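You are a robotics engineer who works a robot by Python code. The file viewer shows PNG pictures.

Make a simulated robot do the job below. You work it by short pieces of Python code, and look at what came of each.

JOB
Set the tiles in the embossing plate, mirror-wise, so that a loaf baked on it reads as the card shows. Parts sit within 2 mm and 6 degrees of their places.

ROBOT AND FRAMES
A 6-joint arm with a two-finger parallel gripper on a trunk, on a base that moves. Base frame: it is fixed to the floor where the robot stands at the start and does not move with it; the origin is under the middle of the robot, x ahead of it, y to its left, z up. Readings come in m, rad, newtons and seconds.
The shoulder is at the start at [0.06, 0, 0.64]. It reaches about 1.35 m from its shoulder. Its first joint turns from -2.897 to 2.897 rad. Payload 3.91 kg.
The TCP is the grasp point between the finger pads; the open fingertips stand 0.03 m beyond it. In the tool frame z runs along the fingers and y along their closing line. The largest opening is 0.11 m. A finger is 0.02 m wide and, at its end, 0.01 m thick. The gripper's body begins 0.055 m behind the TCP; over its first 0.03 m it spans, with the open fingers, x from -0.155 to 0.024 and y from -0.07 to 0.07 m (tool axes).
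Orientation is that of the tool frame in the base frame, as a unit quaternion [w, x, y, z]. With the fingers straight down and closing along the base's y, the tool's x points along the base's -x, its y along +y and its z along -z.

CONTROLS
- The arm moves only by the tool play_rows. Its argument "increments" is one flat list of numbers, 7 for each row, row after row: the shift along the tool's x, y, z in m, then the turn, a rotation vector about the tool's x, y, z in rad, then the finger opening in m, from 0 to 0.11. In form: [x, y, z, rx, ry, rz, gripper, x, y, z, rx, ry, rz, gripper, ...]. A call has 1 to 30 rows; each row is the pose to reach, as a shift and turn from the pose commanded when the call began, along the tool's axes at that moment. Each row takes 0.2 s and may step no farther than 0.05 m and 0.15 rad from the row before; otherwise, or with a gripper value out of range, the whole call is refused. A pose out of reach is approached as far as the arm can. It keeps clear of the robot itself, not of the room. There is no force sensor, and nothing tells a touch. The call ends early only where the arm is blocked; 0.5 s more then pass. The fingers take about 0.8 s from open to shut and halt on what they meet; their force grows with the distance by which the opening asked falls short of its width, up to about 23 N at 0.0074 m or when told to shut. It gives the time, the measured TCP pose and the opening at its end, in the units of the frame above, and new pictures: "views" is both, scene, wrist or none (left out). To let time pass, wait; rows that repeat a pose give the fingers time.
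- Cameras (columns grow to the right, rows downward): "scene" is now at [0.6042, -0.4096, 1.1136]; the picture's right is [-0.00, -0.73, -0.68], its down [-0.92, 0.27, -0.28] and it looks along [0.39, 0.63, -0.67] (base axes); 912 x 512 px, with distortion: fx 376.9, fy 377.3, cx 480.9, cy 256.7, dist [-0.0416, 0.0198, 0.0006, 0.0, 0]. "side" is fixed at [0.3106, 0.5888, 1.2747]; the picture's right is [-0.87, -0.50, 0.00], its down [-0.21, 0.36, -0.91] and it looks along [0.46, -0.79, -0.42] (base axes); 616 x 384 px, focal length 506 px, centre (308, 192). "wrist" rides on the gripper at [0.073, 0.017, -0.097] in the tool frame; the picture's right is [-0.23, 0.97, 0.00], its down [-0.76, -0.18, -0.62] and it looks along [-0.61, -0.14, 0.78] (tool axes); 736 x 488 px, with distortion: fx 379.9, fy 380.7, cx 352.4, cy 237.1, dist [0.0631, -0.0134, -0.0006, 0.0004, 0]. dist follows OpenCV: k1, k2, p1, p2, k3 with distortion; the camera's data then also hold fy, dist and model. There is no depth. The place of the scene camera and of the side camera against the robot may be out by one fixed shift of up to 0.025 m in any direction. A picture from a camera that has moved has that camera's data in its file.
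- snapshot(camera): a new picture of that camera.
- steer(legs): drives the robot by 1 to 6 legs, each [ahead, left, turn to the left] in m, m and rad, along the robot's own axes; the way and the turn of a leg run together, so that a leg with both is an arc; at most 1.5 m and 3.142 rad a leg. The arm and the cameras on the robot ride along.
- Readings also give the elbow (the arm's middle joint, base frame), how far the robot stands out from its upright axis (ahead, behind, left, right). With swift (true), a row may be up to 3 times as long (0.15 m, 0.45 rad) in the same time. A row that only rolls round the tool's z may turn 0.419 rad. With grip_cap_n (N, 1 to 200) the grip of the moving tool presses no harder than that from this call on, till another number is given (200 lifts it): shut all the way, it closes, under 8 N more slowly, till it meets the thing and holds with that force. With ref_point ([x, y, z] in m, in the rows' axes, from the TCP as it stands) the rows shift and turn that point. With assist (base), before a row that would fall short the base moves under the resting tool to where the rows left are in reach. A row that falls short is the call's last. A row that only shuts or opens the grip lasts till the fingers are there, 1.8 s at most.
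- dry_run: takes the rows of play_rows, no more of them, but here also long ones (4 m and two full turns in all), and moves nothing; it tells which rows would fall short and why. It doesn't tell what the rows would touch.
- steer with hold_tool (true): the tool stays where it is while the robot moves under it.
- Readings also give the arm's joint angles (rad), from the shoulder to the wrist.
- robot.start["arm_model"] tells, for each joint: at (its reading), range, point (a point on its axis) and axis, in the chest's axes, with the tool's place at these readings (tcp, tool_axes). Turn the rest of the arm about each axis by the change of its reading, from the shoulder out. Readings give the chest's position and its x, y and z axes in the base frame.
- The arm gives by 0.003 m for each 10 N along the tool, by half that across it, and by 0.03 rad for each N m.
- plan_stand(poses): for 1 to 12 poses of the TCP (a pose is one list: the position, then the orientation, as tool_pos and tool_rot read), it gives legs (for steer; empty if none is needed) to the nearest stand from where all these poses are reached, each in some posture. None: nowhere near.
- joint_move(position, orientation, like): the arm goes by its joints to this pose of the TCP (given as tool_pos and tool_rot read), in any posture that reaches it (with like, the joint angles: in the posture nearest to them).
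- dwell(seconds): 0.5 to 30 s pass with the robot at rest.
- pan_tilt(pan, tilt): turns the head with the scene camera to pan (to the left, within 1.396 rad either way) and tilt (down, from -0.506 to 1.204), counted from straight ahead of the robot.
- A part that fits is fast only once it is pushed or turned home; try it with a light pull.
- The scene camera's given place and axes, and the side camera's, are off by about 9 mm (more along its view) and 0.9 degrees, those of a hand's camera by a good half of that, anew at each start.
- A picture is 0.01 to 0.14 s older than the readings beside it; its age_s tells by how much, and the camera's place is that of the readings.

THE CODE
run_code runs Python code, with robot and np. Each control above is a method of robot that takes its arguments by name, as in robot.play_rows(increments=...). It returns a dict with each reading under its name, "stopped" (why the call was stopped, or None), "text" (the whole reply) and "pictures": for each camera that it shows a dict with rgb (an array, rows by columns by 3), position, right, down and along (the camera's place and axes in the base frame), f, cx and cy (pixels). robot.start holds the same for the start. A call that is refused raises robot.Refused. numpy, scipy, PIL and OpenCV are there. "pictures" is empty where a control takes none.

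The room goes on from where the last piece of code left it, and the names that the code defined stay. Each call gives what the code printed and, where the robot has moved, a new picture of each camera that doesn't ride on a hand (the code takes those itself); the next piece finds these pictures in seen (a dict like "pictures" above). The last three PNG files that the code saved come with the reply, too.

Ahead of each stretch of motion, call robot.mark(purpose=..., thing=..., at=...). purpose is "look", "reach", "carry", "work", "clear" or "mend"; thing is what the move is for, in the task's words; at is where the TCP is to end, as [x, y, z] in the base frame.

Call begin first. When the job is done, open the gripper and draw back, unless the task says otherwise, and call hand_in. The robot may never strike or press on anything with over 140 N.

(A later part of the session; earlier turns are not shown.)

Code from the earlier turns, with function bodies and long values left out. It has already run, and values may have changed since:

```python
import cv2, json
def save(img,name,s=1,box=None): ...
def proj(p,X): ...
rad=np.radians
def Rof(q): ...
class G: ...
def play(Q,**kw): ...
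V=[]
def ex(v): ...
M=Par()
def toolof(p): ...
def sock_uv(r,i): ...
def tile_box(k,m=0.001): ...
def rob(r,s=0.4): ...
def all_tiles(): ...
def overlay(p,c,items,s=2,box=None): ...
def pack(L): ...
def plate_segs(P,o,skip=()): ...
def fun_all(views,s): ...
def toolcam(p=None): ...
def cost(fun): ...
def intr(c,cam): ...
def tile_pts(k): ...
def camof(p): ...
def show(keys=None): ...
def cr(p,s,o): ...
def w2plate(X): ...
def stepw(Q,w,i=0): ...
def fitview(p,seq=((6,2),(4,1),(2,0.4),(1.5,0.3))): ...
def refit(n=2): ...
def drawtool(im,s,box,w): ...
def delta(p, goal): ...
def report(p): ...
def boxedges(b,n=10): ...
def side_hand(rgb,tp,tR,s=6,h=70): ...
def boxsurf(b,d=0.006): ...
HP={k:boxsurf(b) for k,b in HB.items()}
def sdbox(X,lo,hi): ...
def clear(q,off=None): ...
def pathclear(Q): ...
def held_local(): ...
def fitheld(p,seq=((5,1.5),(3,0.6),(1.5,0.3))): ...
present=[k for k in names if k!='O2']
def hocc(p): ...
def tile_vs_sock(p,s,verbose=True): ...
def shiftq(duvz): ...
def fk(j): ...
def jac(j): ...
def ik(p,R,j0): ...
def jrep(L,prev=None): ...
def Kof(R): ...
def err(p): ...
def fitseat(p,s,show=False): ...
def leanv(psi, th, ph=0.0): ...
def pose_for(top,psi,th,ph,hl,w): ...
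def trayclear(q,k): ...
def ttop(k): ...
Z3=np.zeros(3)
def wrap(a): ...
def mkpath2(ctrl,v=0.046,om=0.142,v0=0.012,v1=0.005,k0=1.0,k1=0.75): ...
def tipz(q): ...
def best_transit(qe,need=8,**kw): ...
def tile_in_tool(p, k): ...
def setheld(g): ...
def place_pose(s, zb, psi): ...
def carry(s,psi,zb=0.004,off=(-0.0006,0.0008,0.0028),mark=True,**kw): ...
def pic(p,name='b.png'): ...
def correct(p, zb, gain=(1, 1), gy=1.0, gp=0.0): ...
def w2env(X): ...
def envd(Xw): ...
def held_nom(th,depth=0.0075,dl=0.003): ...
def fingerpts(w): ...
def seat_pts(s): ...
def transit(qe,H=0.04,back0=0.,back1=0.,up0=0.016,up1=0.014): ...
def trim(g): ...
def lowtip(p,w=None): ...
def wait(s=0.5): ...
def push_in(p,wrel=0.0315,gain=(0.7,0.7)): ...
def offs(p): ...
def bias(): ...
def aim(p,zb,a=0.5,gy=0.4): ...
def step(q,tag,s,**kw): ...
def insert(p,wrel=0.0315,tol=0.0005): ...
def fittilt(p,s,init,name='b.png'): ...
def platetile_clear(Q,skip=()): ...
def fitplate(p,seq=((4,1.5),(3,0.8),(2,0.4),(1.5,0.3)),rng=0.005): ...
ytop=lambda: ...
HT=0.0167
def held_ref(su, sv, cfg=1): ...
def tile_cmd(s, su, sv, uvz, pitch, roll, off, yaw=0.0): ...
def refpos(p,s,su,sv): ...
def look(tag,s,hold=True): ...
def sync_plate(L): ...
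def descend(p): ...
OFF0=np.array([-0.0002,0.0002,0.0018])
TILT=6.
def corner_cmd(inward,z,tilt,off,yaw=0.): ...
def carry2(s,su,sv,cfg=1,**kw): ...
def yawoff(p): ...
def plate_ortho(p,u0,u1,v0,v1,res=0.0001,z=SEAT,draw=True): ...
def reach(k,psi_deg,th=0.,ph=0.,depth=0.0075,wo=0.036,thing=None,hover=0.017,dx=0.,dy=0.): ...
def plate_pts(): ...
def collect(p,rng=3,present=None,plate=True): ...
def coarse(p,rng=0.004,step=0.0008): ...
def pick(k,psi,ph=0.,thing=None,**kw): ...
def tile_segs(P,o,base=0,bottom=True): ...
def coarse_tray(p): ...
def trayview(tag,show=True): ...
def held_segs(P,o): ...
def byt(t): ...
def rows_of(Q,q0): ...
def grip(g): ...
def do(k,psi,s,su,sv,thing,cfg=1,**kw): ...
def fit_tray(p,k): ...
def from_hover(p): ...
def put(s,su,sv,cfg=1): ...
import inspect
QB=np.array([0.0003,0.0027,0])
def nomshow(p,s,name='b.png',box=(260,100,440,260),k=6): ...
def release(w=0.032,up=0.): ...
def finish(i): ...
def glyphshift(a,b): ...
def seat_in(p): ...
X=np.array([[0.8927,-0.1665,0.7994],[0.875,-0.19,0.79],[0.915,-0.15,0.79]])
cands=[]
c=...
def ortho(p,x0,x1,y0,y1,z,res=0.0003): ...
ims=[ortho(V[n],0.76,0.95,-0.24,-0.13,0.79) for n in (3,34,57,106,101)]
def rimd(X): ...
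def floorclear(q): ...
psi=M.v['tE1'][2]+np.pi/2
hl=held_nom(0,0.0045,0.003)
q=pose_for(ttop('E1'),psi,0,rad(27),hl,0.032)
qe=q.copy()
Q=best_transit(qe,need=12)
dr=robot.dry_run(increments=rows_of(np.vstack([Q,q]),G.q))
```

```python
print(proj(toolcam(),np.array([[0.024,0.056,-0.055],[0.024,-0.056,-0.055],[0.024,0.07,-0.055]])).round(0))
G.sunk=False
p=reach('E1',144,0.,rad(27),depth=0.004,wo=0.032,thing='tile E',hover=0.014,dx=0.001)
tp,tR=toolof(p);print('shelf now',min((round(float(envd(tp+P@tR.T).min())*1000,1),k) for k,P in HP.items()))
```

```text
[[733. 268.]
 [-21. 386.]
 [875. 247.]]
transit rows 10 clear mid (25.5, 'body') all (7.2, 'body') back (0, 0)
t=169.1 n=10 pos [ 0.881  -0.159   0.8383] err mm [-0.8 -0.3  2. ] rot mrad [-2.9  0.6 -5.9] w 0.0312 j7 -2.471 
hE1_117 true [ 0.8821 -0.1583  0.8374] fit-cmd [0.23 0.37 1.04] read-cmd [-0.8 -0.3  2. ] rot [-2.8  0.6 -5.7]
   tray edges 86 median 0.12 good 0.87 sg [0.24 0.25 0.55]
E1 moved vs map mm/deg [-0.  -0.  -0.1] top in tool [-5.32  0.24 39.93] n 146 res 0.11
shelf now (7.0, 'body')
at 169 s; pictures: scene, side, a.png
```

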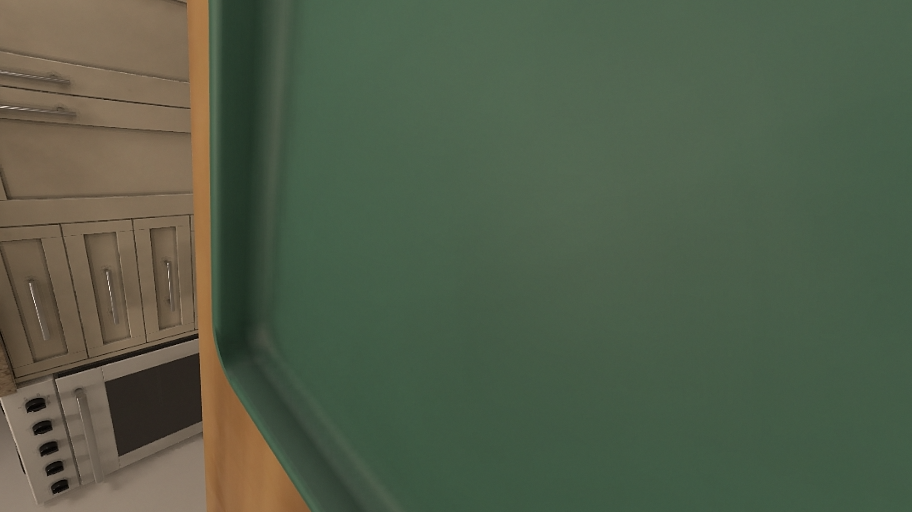

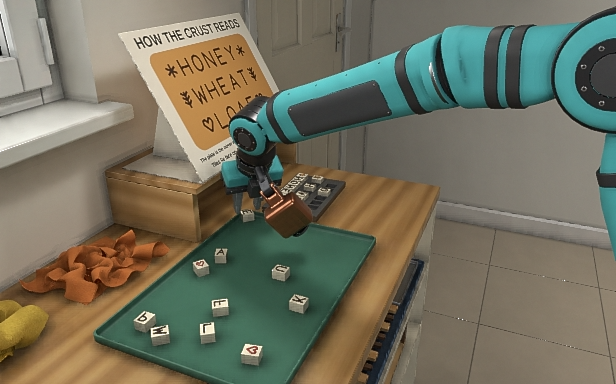

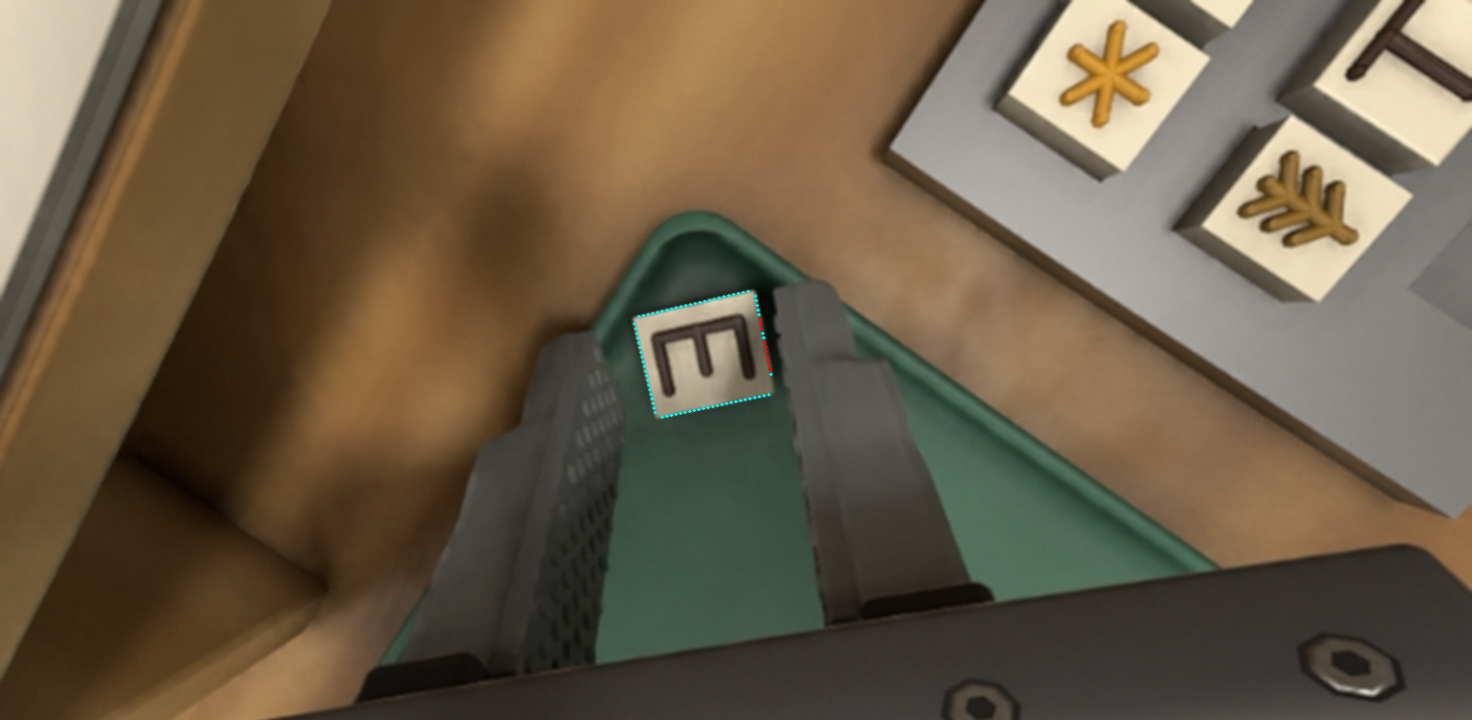

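```python
g=descend(p);tp,tR=toolof(g);e=tR@(g['d']-G.job['hl']);print('error',(e*1e3).round(2))
F=tp+fingerpts(g['w'])@tR.T;print('rim',np.array(rimd(F))*1e3,F[:,2].min())
save(overlay(g,camof(g),[(all_tiles(),g['Et'])],3,(200,60,520,300)),'a.png')
if -0.0017<e[2]<0.001 and np.hypot(*e[:2])<0.002: c=grip(g)
```

```text
finger room (112.4, 'A2') shelf (8.9, 'body')
t=169.9 n=2 pos [ 0.8823 -0.1589  0.8241] err mm [ 1.  -0.1  1.4] rot mrad [-2.9  0.6 -2.9] w 0.0312 j7 -2.461 
gE1_118 true [ 0.8819 -0.158   0.8239] fit-cmd [0.61 0.76 1.22] read-cmd [ 1.  -0.1  1.4] rot [-2.8  0.7 -2.8]
   tray edges 98 median 0.08 good 0.93 sg [0.22 0.23 0.43]
E1 moved vs map mm/deg [ 0. -0. -0.] top in tool [ 1.12  0.45 28.11] n 155 res 0.08
want [ 1.   0.  28.5]
error [-0.33 -0.32  0.4 ]
rim [1.8743 1.0121] 0.7903431604320703
held prior [   1.1    0.    28.1    3.  -472.3    0. ]
t=171.3 n=1 pos [ 0.8817 -0.1579  0.8266] err mm [0.4 0.9 3.9] rot mrad [-0.1  4.3 -0.3] w 0.0231 j7 -2.463 
held [   1.6    0.1   28.1    0.4 -445.     0.4] sg [ 0.1  0.1  0.1 17.6  4.6  6. ] res 0.13 162
at 171 s; pictures: scene, side, a.png, c.png
```

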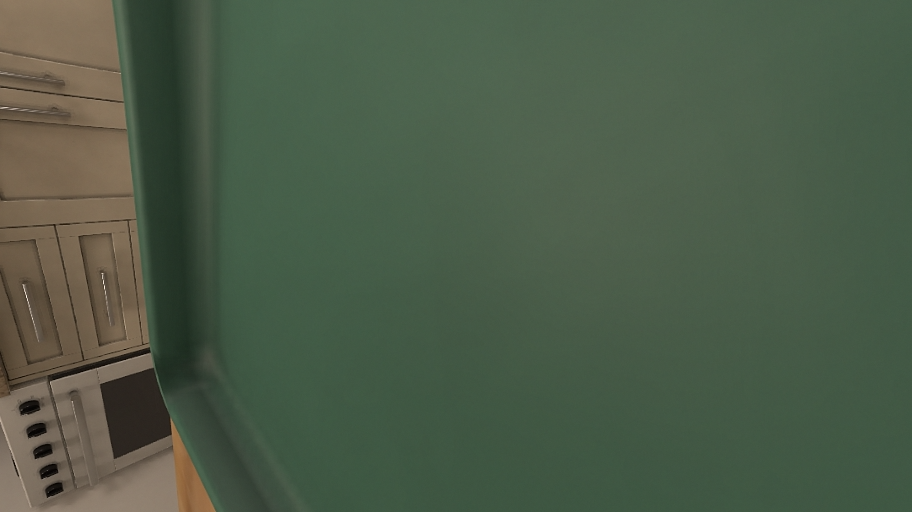

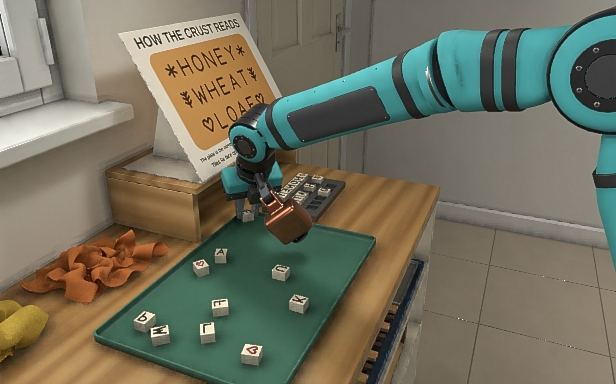

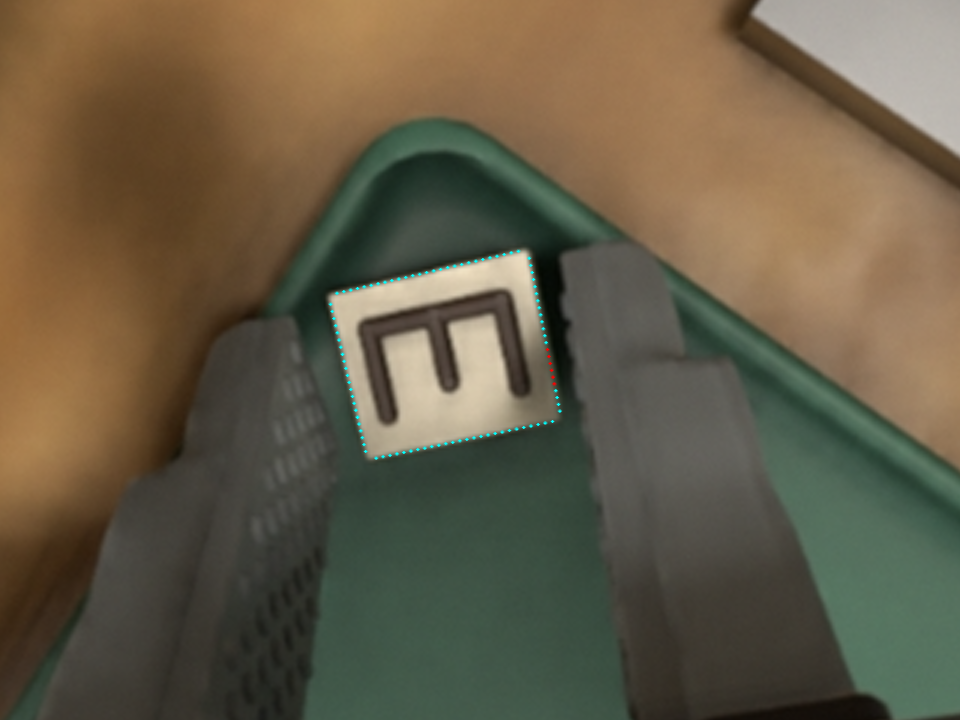

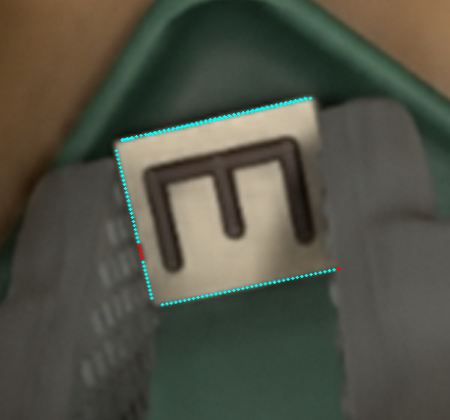

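```python
def track(a,ha,b,h0,free=(0,1,2,5)):
    # photometric fit of the tile's top (glyph) from picture a (pose ha in the tool) to picture b
    from scipy.optimize import least_squares
    from scipy.ndimage import map_coordinates
    def prep(p):
        g=np.log(cv2.cvtColor(p['rgb'],cv2.COLOR_RGB2GRAY).astype(np.float32)+8);return cv2.GaussianBlur(g,(0,0),0.7)-cv2.GaussianBlur(g,(0,0),2.0)
    A,B=prep(a),prep(b);x,y=np.meshgrid(np.linspace(-.008,.008,50),np.linspace(-.0095,.0095,60));L=np.c_[x.ravel(),y.ravel(),np.full(x.size,-0.0005)];c=toolcam()
    def samp(I,h): uv=proj(c,h[:3]+L@ex(h[3:]).T);s=map_coordinates(I,[uv[:,1],uv[:,0]],order=3);return (s-s.mean())/s.std()
    T=samp(A,ha);free=list(free)
    def f(d): h=h0.copy();h[free]+=d*1e-3;return samp(B,h)-T
    r=least_squares(f,np.zeros(len(free)),diff_step=None,x_scale=1.0,loss='soft_l1',f_scale=0.3,jac='3-point');h=h0.copy();h[free]+=r.x*1e-3
    return h,r.fun.std()
hg=np.r_[g['d'],0.003,-0.4723,0]
h0=hg.copy();h0[1]=0
hc,e_=track(g,hg,c,h0);print((hg*1e3).round(2),(hc*1e3).round(2),e_)
hp=np.r_[p['d'],0.003,-0.4723,0];print('test',(track(g,hg,p,hp)[0]*1e3).round(2),(hp*1e3).round(2))
```

```text
[   1.12    0.45   28.11    3.   -472.3     0.  ] [   1.55    0.     28.14    3.   -472.3     3.79] 0.22242099
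test [  -5.53    0.16   40.3     3.   -472.3     2.04] [  -5.32    0.24   39.93    3.   -472.3     0.  ]
at 171 s; pictures: none, as the robot has not moved
```

```python
exec(inspect.getsource(track).replace('np.float32','np.float64'))
for d in ([0,0,0],[-1.1,0,2.2],[1,0.2,-2]):
    h0=hg.copy();h0[1]=0;h0[:3]+=np.array(d)*1e-3
    hc,e_=track(g,hg,c,h0);print((hc*1e3).round(2),e_)
hc2,e_=track(g,hg,c,hc,(0,1,2,3,4,5));print((hc2*1e3).round(2),e_)
```

```text
[   1.55    0.     28.14    3.   -472.3     3.79] 0.22242099528594952
[   1.55    0.     28.14    3.   -472.3     3.79] 0.22242099744087485
[   1.55    0.     28.14    3.   -472.3     3.79] 0.22242100229814982
[   1.37   -0.05   28.49   29.32 -483.42    9.53] 0.22021487458036587
at 171 s; pictures: none, as the robot has not moved
```

```python
exec(inspect.getsource(held_segs).replace("if nn[0]>0.7:","if nn[0]>0.7 and abs(M.v['held'][4])<0.2:"))
M.v['held']=np.r_[hc[:3],0.002,-0.472,0.002];M.pr['held'][0][:]=M.v['held'];M.pr['held'][1][:]=[0.00025,0.0001,0.0003,0.005,0.004,0.008]
J=G.job;J.update(s=(1,3),su=1,sv=-1,cfg=1,zf=-4.8);G.off=OFF0.copy()
qe=corner_cmd(1.2,3.0,TILT,OFF0);Q=best_transit(qe,need=10)
def heldclear(q):
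    h=M.v['held'];L=boxsurf(((-.01,.01),(-.012,.012),(0,HT)),0.002);X=q[:3]+G.off+(h[:3]+L@ex(h[3:]).T)@Rof(q).T
    Y=w2plate(X);t=min(sdbox(Y-sock_uv(*s),(-0.012,-0.01,0),(0.012,0.01,0.0116)).min() for s in G.placed)
    return round(min(rimd(X))*1e3,1),round(t*1e3,1)
QQ=np.vstack([G.q,Q]);QQ=np.array([QQ[i]+(QQ[i+1]-QQ[i])*t for i in range(len(Q)) for t in (0.5,1)])
print([heldclear(q) for q in QQ]);print(min(floorclear(q) for q in QQ),platetile_clear(Q))
Qi=np.array([corner_cmd(a,z,t,OFF0) for a,z,t in ((1.1,0.5,TILT),(1.0,-1.4,TILT),(-0.5,-1.7,TILT),(-0.8,-2.6,4),(-0.6,-4.0,2),(0.0,-4.8,0))])
print('insert: fingers/tiles',platetile_clear(Qi),[floorclear(q) for q in Qi[-2:]],[round(w2plate(q[:3]+OFF0+fingerpts(0.0231)@Rof(q).T)[:,2].min()*1e3,1) for q in Qi],[clear(q) for q in Qi])
```

```text
transit rows 10 clear mid (23.5, 'body') all (11.4, 'body') back (0, 0)
[(np.float64(4.4), np.float64(54.8)), (np.float64(11.5), np.float64(56.3)), (np.float64(17.9), np.float64(48.5)), (np.float64(27.8), np.float64(43.7)), (np.float64(29.2), np.float64(33.8)), (np.float64(31.4), np.float64(26.5)), (np.float64(34.1), np.float64(22.5)), (np.float64(40.2), np.float64(22.3)), (np.float64(48.5), np.float64(22.0)), (np.float64(55.7), np.float64(21.9)), (np.float64(60.0), np.float64(21.5)), (np.float64(64.5), np.float64(21.1)), (np.float64(69.0), np.float64(20.4)), (np.float64(73.7), np.float64(20.6)), (np.float64(76.0), np.float64(18.2)), (np.float64(78.6), np.float64(14.7)), (np.float64(76.7), np.float64(8.5)), (np.float64(75.4), np.float64(4.2)), (np.float64(75.0), np.float64(4.2)), (np.float64(74.6), np.float64(4.2))]
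(27.4, 'U') 6.6
insert: fingers/tiles 2.4 [(np.float64(30.0), 'floor'), (np.float64(22.4), 'floor')] [np.float64(8.9), np.float64(7.0), np.float64(6.7), np.float64(5.5), np.float64(3.8), np.float64(2.7)] [(35.8, 'body'), (35.7, 'body'), (34.1, 'body'), (37.9, 'body'), (42.1, 'body'), (46.7, 'body')]
at 171 s; pictures: none, as the robot has not moved
```

```python
p=carry2((1,3),1,-1,1);G.p=p;pic(p,'a.png');print(glyphshift(c,p));print((track(c,hc,p,hc)[0]*1e3).round(2))
```

```text
transit rows 10 clear mid (23.5, 'body') all (11.4, 'body') back (0, 0)
fingers to set tiles 6.6
t=173.9 n=10 pos [ 0.8445 -0.3154  0.8398] err mm [-0.9  0.3  3.1] rot mrad [ 0.5  3.8 -0. ] w 0.0231 j7 -1.908 
held [   1.5    0.1   28.3    1.8 -471.9    0.7] sg [0.1 0.1 0.2 4.9 4.  5.1] res 0.09 109
pE1_120 true [ 0.8444 -0.3145  0.8393] fit-cmd [-1.05  1.15  2.68] read-cmd [-0.9  0.3  3.1] rot [ 2.1  4.1 -2.3]
   plate edges 622 median 0.23 good 0.92 sg mm [0.11 0.08 0.08]
tile bottom centre - socket (u,v,z mm) [-1.69  1.95  6.84] yaw,pitch(far up),roll [ 0.27 -6.22  6.14]
low corner [10.08 -7.85  3.63]
(array([ 0. , -0.2]), 0.96)
[   1.4    -0.     28.34    3.   -472.3     5.16]
at 174 s; pictures: scene, side, a.png
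```

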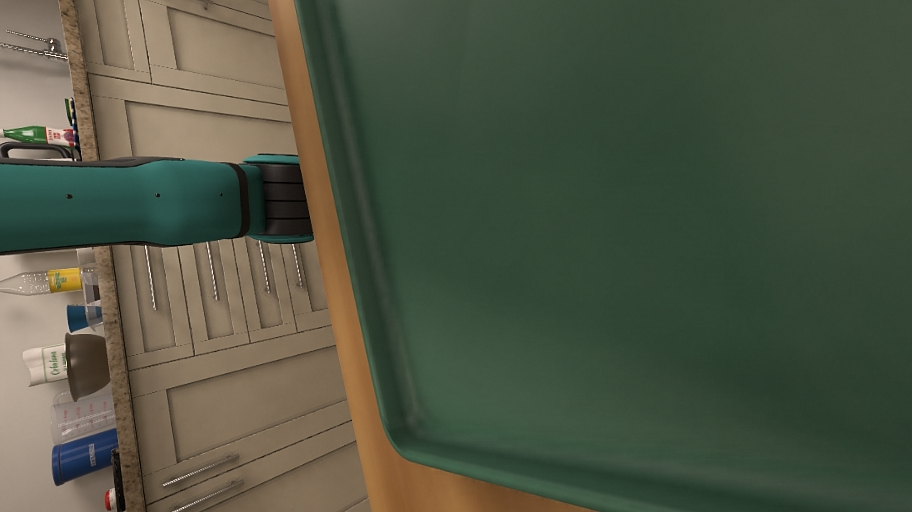

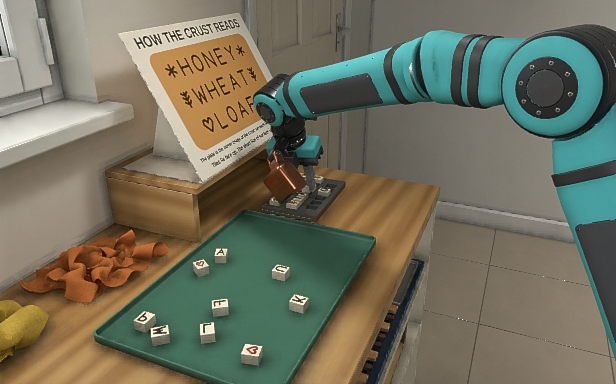

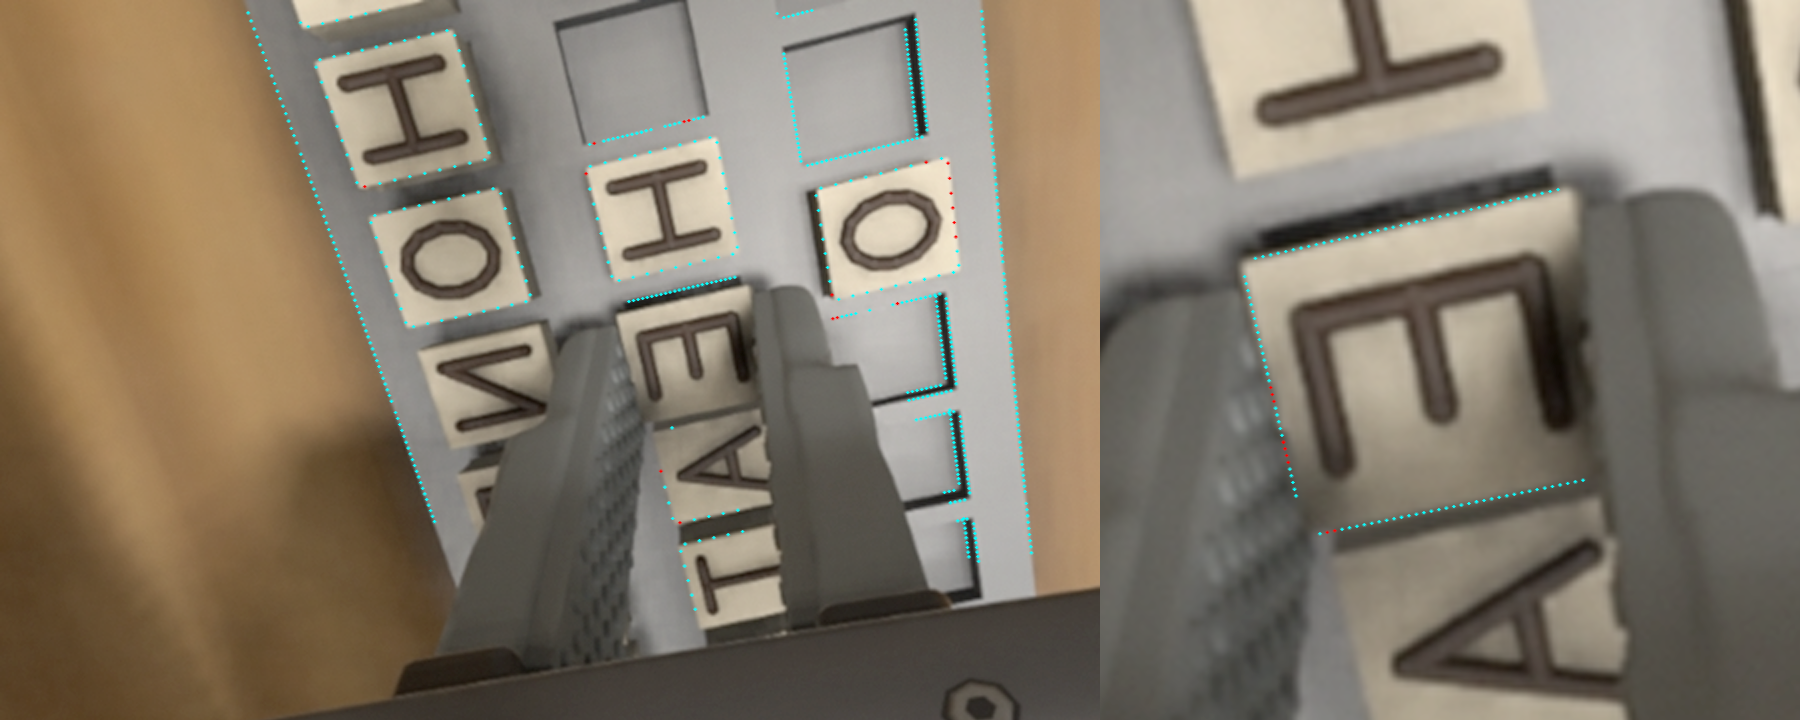

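```python
i=seat_in(G.p);print('lowest fingertip',lowtip(i));r_=finish(i)
```

```text
t=175.6 n=6 pos [ 0.8403 -0.3148  0.8275] err mm [-2.1 -0.9  2.3] rot mrad [ 0.9  1.2 -1.8] w 0.0231 j7 -1.784 
glyph shift px [0.  0.2] 0.96
held [   1.4    0.1   28.4    1.8 -471.5    0.5] sg [0.1 0.1 0.2 4.9 5.  3.9] res 0.16 116
iE1_121 true [ 0.841  -0.3129  0.8276] fit-cmd [-1.35  0.97  2.33] read-cmd [-2.1 -0.9  2.3] rot [ 5.   3.7 -3.2]
   plate edges 523 median 0.22 good 0.88 sg mm [0.09 0.07 0.08]
tile bottom centre - socket (u,v,z mm) [-0.44 -0.09 -4.06] yaw,pitch(far up),roll [-0.1  -0.17  0.29]
slip in grip [-0.1  0.   0.1 -0.   0.4 -0.3] edge points 116
lowest fingertip 0.002863396008789265
t=176.1 n=1 pos [ 0.8404 -0.3143  0.8278] err mm [-2.  -0.4  2.6] rot mrad [-1.9  1.7  0.9] w 0.0311 j7 -1.785 
rE1_122 true [ 0.8412 -0.3123  0.8279] fit-cmd [-1.16  1.58  2.62] read-cmd [-2.  -0.4  2.6] rot [ 4.6  4.6 -3.3]
   plate edges 522 median 0.22 good 0.93 sg mm [0.09 0.07 0.09]
seat (1, 3) uvz mm [-0.02 -0.02 -0.  ] deg [-1.   0.  -0.1] sg [0.1 0.1 0.6] 155
plate now from start (mm, deg) [-31.6  -0.9] 1.47
at 176 s; pictures: scene, side, a.png, b.png
```

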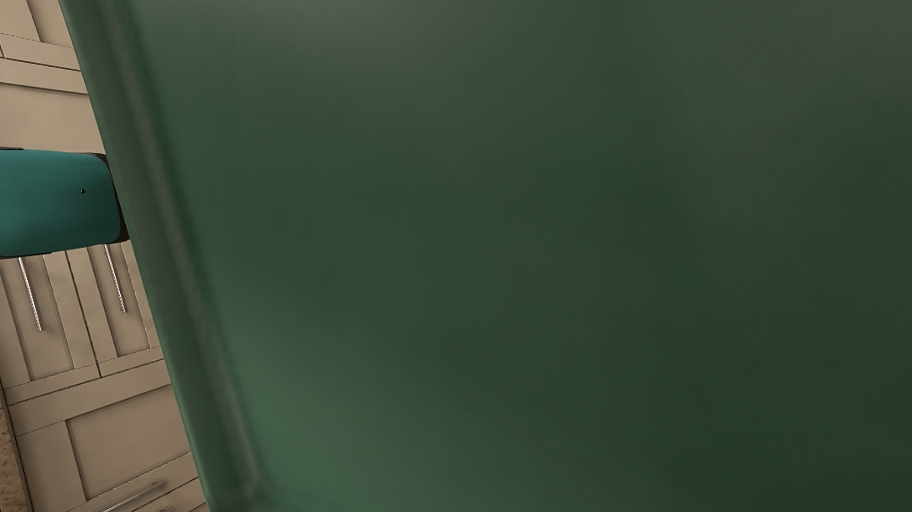

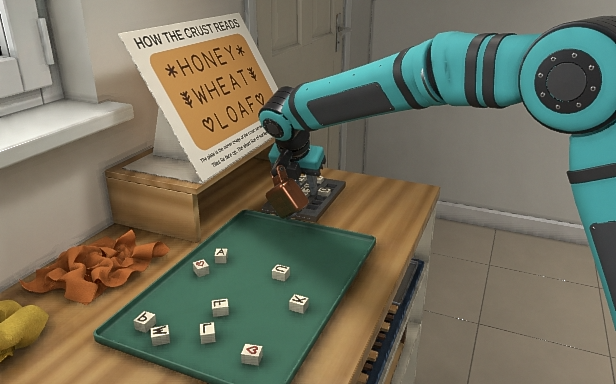

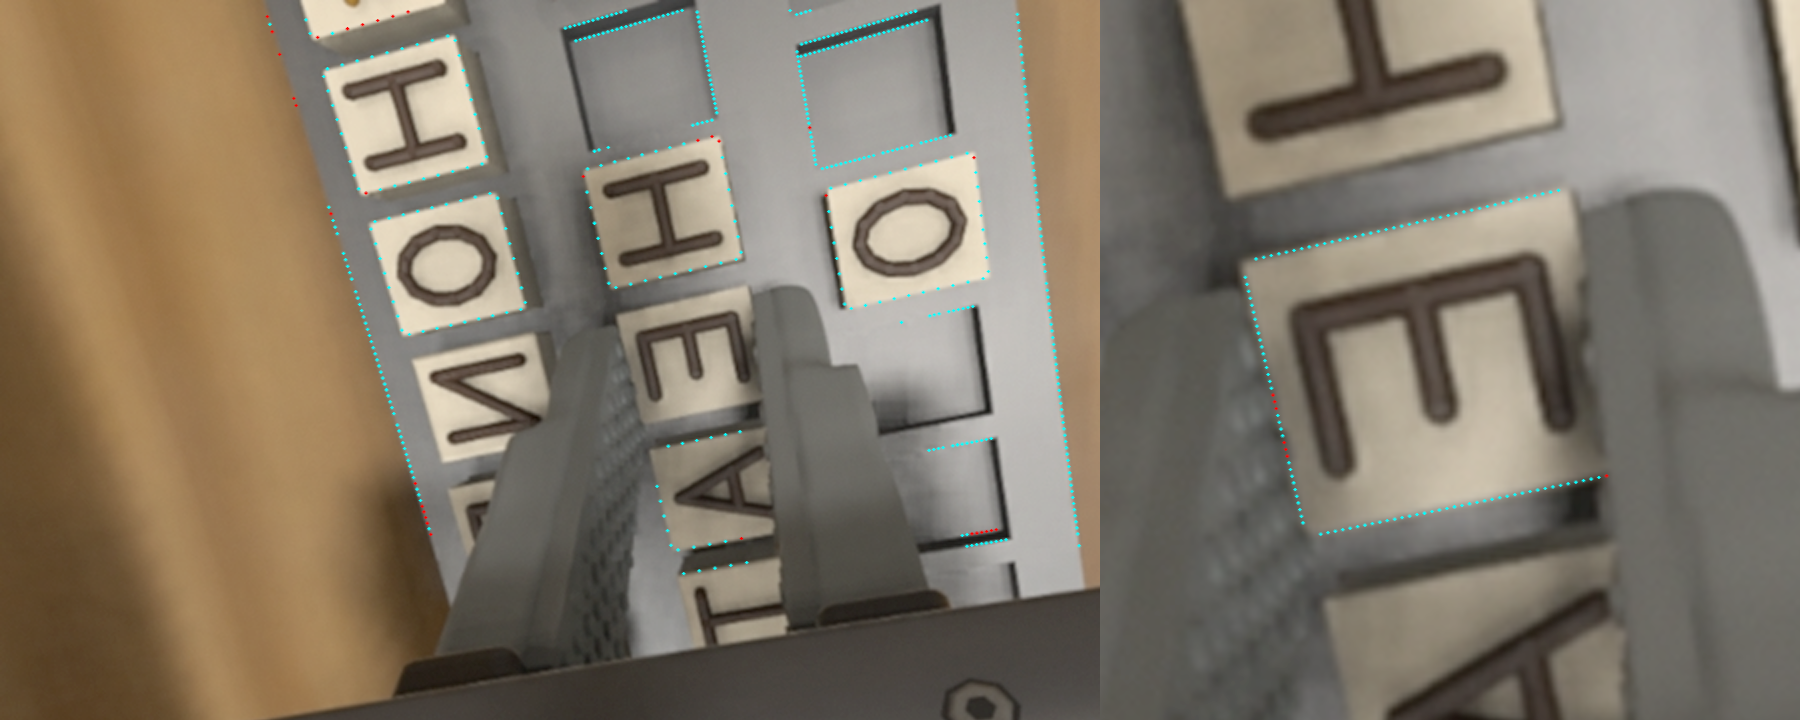

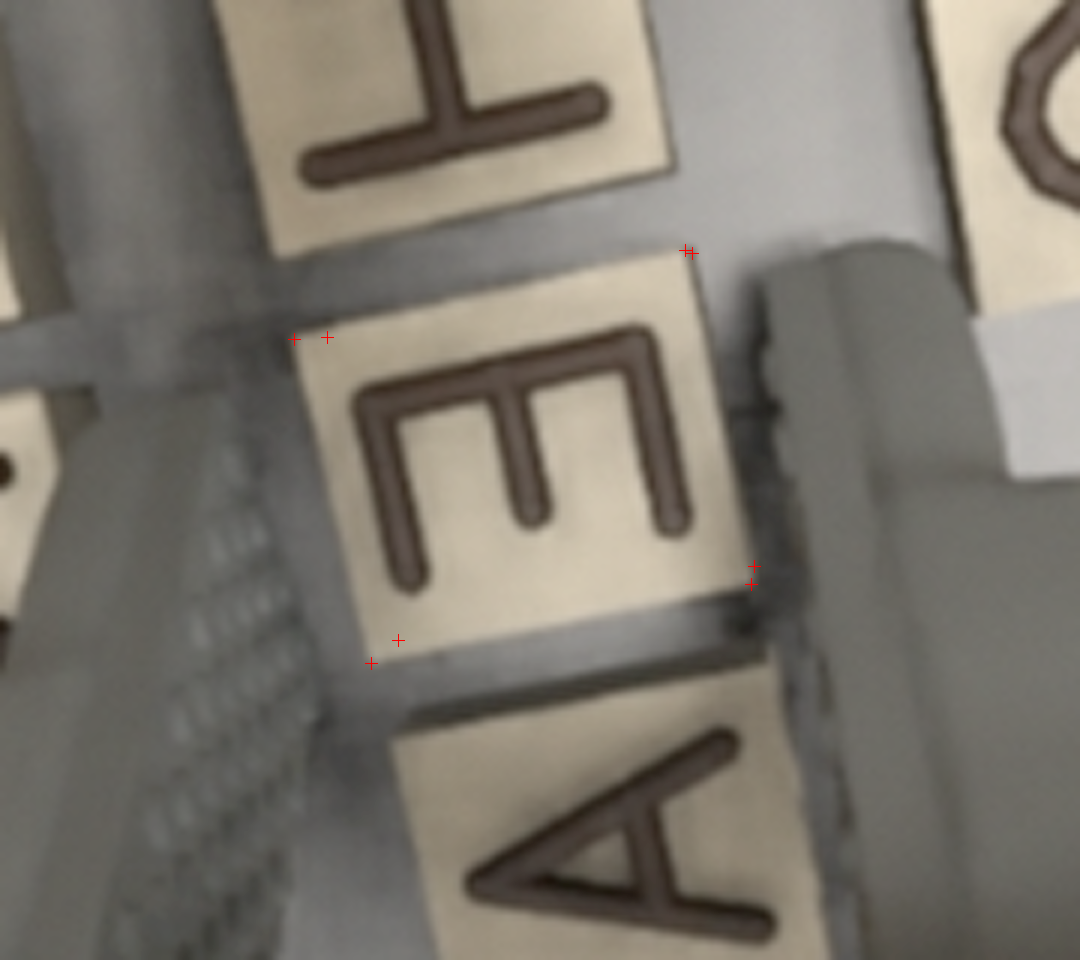

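```python
exec(inspect.getsource(carry2).replace("qe=corner_cmd(1.2,3.0,TILT,OFF0)","qe=corner_cmd(1.2,3.0,TILT,OFF0+(QB if cfg==-1 else 0))")) if False else None
def carry2(s,su,sv,cfg=1,**kw):
    J=G.job;J.update(s=s,su=su,sv=sv,cfg=cfg);G.off=OFF0+(QB if cfg==-1 else 0)
    qe=corner_cmd(1.2,3.0,TILT,G.off)
    Q=best_transit(qe,need=10,**kw);assert pathclear(Q)[0]>2
    pc=platetile_clear(Q);print('fingers to set tiles',pc);assert pc>1.5
    robot.mark(purpose='carry',thing=J['thing'],at=[float(a) for a in corner_cmd(0.25,-5.5,0,Z3)[:3]])
    play(Q);p=look('p'+J['k']+'_',s);print('low corner',refpos(p,s,su,sv).round(2));return p
q=pose_for(ttop('L'),M.v['tL'][2]-np.pi/2,0,0,held_nom(0),0.036);q[2]+=0.015
Q=best_transit(q,need=12);Qs=stepw(Q,0.036,3);print(min(floorclear(a) for a in Q),platetile_clear(np.vstack([G.q,Qs])),[trayclear(a,'')[0] for a in Qs])
assert min(floorclear(a) for a in Q)[0]>15 and platetile_clear(np.vstack([G.q,Qs]))>1.5
r_=do('L',44,(2,4),1,1,'tile L',cfg=-1)
```

```text
transit rows 14 clear mid (48.5, 'body') all (46.1, 'body') back (0, 0)
(np.float64(41.5), 'floor') 1.6 [266.0, 239.1, 199.7, 160.5, 115.7, 73.1, 41.9, 36.8, 46.5, 33.6, 33.2, 30.8, 16.1, 9.6]
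transit rows 14 clear mid (48.6, 'body') all (46.2, 'body') back (0, 0)
t=180.1 n=14 pos [0.7211 0.1585 0.8434] err mm [-0.2 -0.1  4. ] rot mrad [0.  0.  2.8] w 0.036 j7 -0.522 
hL_123 true [0.7211 0.1583 0.8434] fit-cmd [-0.22 -0.27  3.97] read-cmd [-0.2 -0.1  4. ] rot [-0.1  1.   1.8]
   tray edges 364 median 0.13 good 0.96 sg [0.19 0.19 0.25]
L moved vs map mm/deg [-0. -0. -0.] top in tool [-0.38  0.51 43.97] n 191 res 0.26
finger room (17.1, 'F') shelf (222.5, 'body')
t=181.1 n=3 pos [0.722  0.1586 0.825 ] err mm [ 0.8 -0.6  3.1] rot mrad [-1.9 -0.7  4.5] w 0.036 j7 -0.52 
gL_124 true [0.7214 0.159  0.8248] fit-cmd [ 0.17 -0.2   2.92] read-cmd [ 0.8 -0.6  3.1] rot [-1.   1.1  3.7]
   tray edges 304 median 0.14 good 0.88 sg [0.2  0.17 0.23]
L moved vs map mm/deg [-0.  -0.   0.1] top in tool [ 0.33  0.16 25.4 ] n 200 res 0.22
want [ 0.  0. 25.]
held prior [ 0.3  0.  25.4  0.  -1.5  0. ]
t=182.3 n=1 pos [0.7219 0.1589 0.8249] err mm [ 0.7 -0.3  3. ] rot mrad [-1.5  3.7  2.6] w 0.0231 j7 -0.52 
held [  0.2  -0.   25.4  -1.1 -21.6   0.4] sg [ 0.1  0.1  0.1 12.7  5.   6.8] res 0.19 168
transit rows 20 clear mid (14.0, 'scam') all (14.0, 'scam') back (0.03, 0.03)
fingers to set tiles 5.2
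t=187.6 n=20 pos [ 0.8125 -0.3691  0.8384] err mm [-0.3  1.8  2.1] rot mrad [0.6 0.2 2.9] w 0.0231 j7 1.023 
held [  0.5  -0.   25.3  -1.  -14.4   0.5] sg [0.1 0.1 0.2 9.  6.  5.5] res 0.33 178
pL_126 true [ 0.8129 -0.37    0.8382] fit-cmd [0.06 0.9  1.86] read-cmd [-0.3  1.8  2.1] rot [0.2 0.2 2.2]
   plate edges 525 median 0.22 good 0.85 sg mm [0.07 0.06 0.09]
tile bottom centre - socket (u,v,z mm) [-1.07 -2.34  6.29] yaw,pitch(far up),roll [-0.19 -6.   -5.56]
low corner [10.7   7.49  3.23]
Traceback (most recent call last):
  File "code95", line 12, in <module>
    r_=do('L',44,(2,4),1,1,'tile L',cfg=-1)
  File "code70", line 28, in do
    assert np.median(abs(eres(toolcam(),held_local(),p['Eh'])))<0.3,'held fit'
           ^^^^^^^^^^^^^^^^^^^^^^^^^^^^^^^^^^^^^^^^^^^^^^^^^^^^^^^^
AssertionError: held fit
at 188 s; pictures: scene, side, a.png, c.png
```

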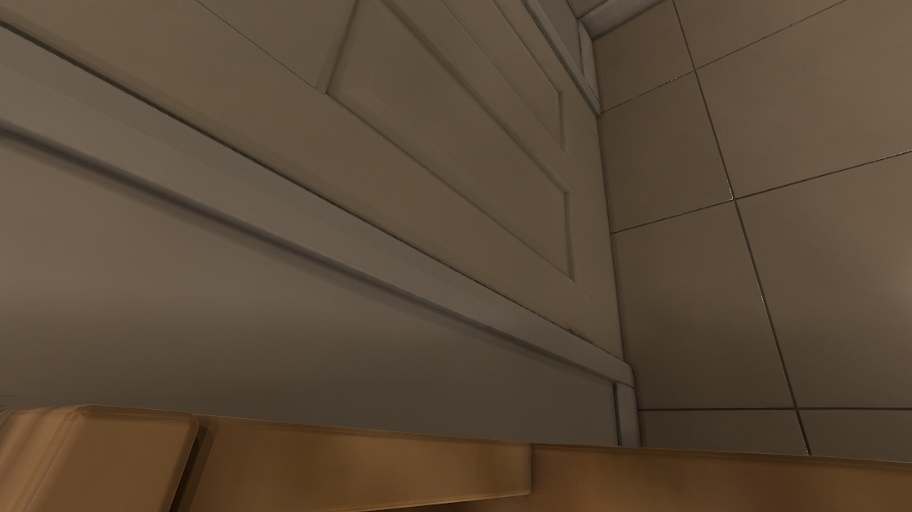

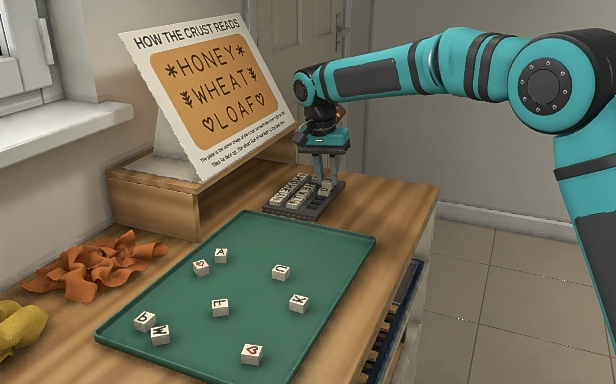

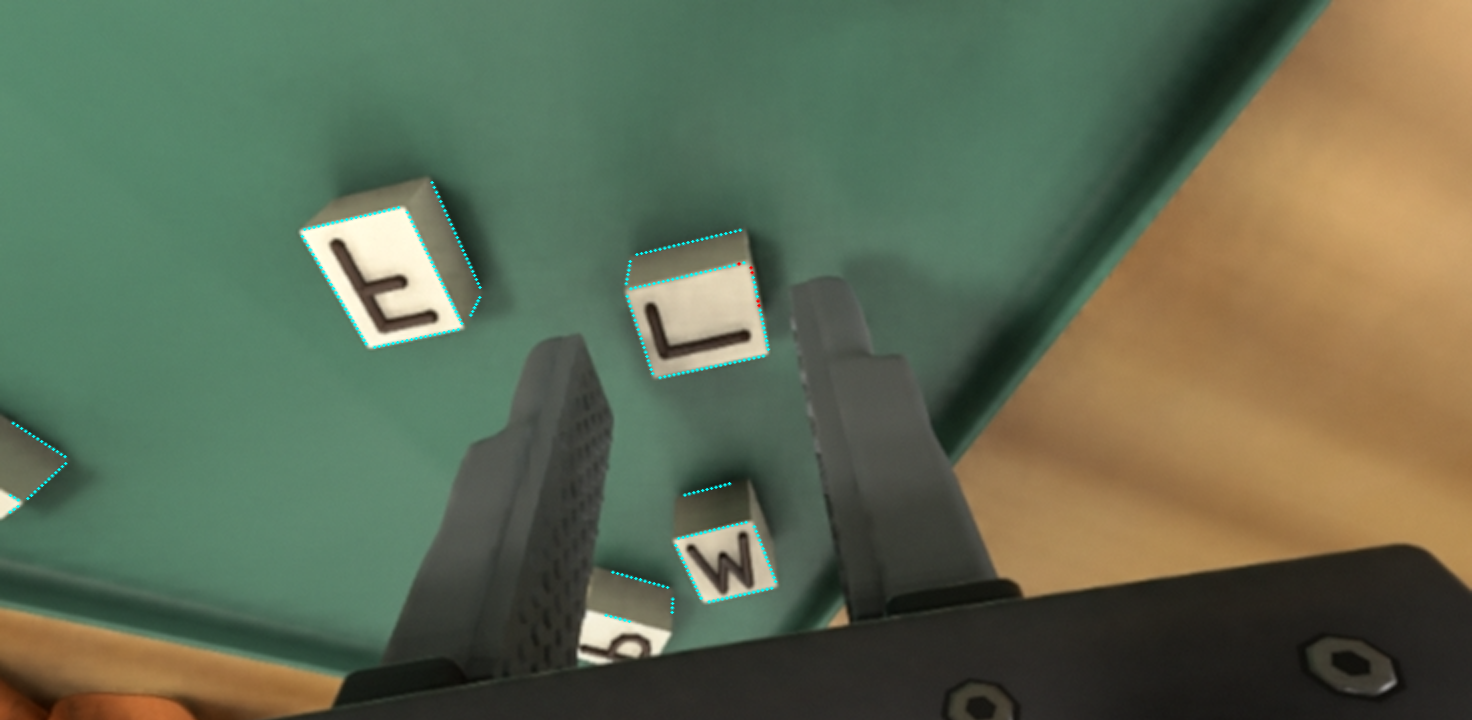

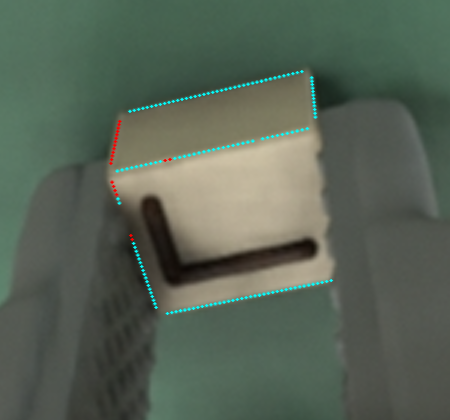

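```python
p=G.p;cL=[v for v in V if v['tag']=='cL'][0];gL=[v for v in V if v['tag'].startswith('gL_')][0]
hg=np.r_[gL['d'],0,-0.0015,0];h0=hg.copy();h0[1]=0
print(glyphshift(cL,p),(track(gL,hg,cL,h0)[0]*1e3).round(2),(track(gL,hg,p,h0)[0]*1e3).round(2));pic(p,'a.png')
```

```text
(array([ 0. , -0.2]), 0.84) [ 0.28 -0.22 25.02  0.   -1.5   1.44] [ 0.7  -0.1  24.5   0.   -1.5   0.95]
at 188 s; pictures: a.png
```

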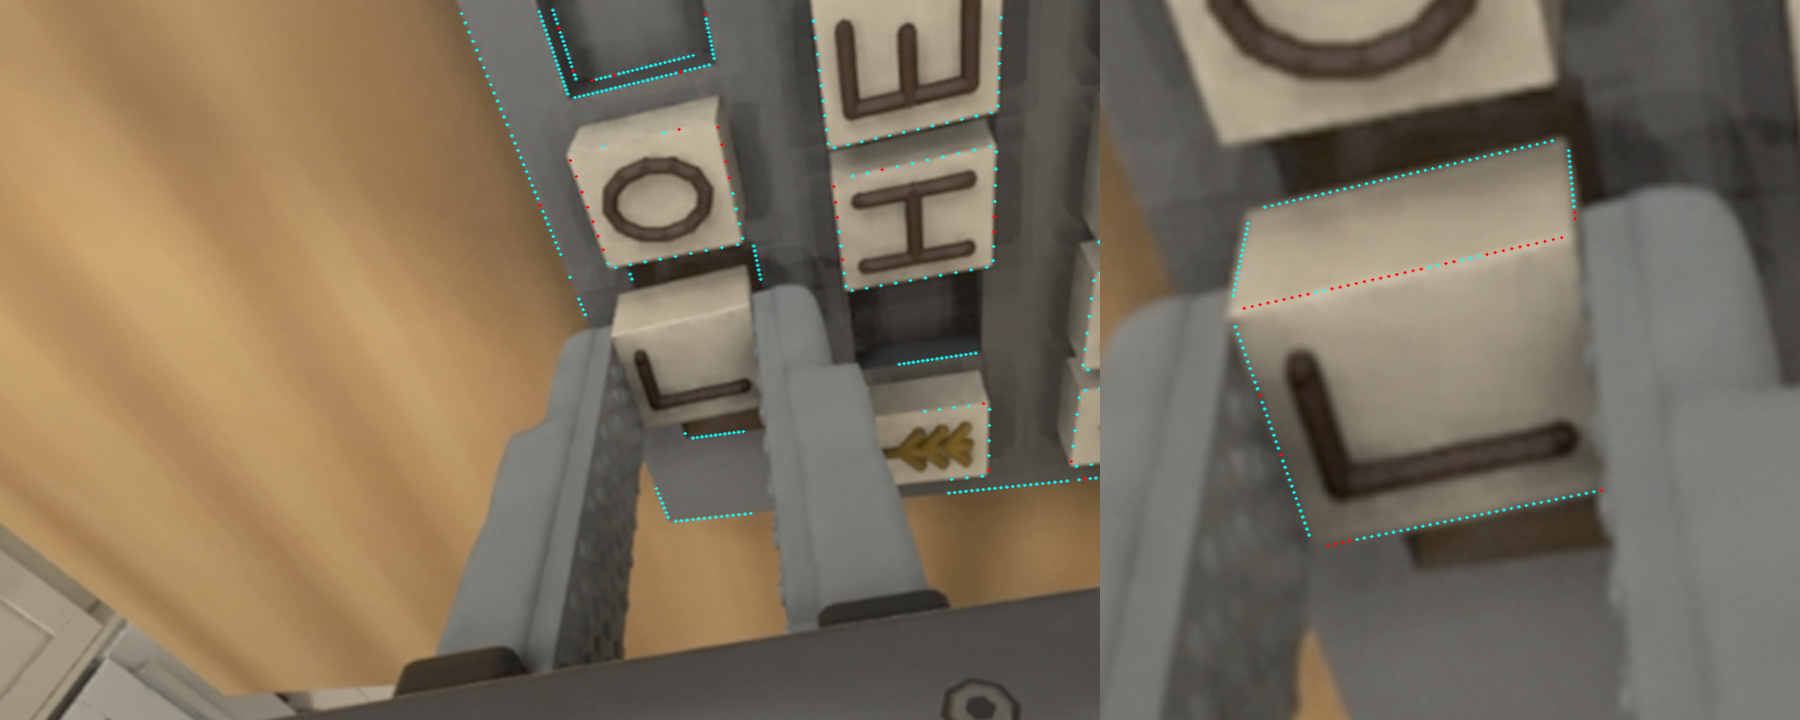

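```python
M.v['held']=np.array([0.0003,0,0.0253,0,-0.005,0.001])
i=seat_in(p);print('lowest fingertip',lowtip(i));r_=finish(i)
```

```text
t=189.2 n=6 pos [ 0.8108 -0.3716  0.828 ] err mm [0.9 0.3 2.8] rot mrad [-3.4 -2.1 -2.3] w 0.0231 j7 0.956 
glyph shift px [0. 0.] 0.99
held [ 0.4  0.  25.3  0.2 -8.5 -0.3] sg [0.1 0.1 0.2 4.7 4.5 4.2] res 0.32 122
iL_127 true [ 0.8097 -0.3717  0.8272] fit-cmd [-0.22  0.2   2.06] read-cmd [0.9 0.3 2.8] rot [-2.  -0.9  2.4]
   plate edges 447 median 0.19 good 0.89 sg mm [0.05 0.07 0.1 ]
tile bottom centre - socket (u,v,z mm) [-0.08  0.01 -5.01] yaw,pitch(far up),roll [ 0.15  0.02 -0.32]
slip in grip [ 0.1  0.  -0.   0.2 -3.5 -1.3] edge points 122
lowest fingertip 0.003584183938801666
t=189.7 n=1 pos [ 0.8094 -0.3716  0.8267] err mm [-0.5  0.3  1.5] rot mrad [ 2.   1.2 -2.3] w 0.0315 j7 0.953 
rL_128 true [ 0.8092 -0.3733  0.8271] fit-cmd [-0.7  -1.36  1.95] read-cmd [-0.5  0.3  1.5] rot [ 0.9 -0.3  2. ]
   plate edges 498 median 0.21 good 0.85 sg mm [0.05 0.07 0.09]
seat (2, 4) uvz mm [-0.    0.37  0.7 ] deg [ 0.3 -0.8  0.1] sg [0.1 0.3 0.5] 147
plate now from start (mm, deg) [-30.8  -0.3] 1.21
plate (P frame) [-30.2   2.3]
at 190 s; pictures: scene, side, a.png, b.png
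```

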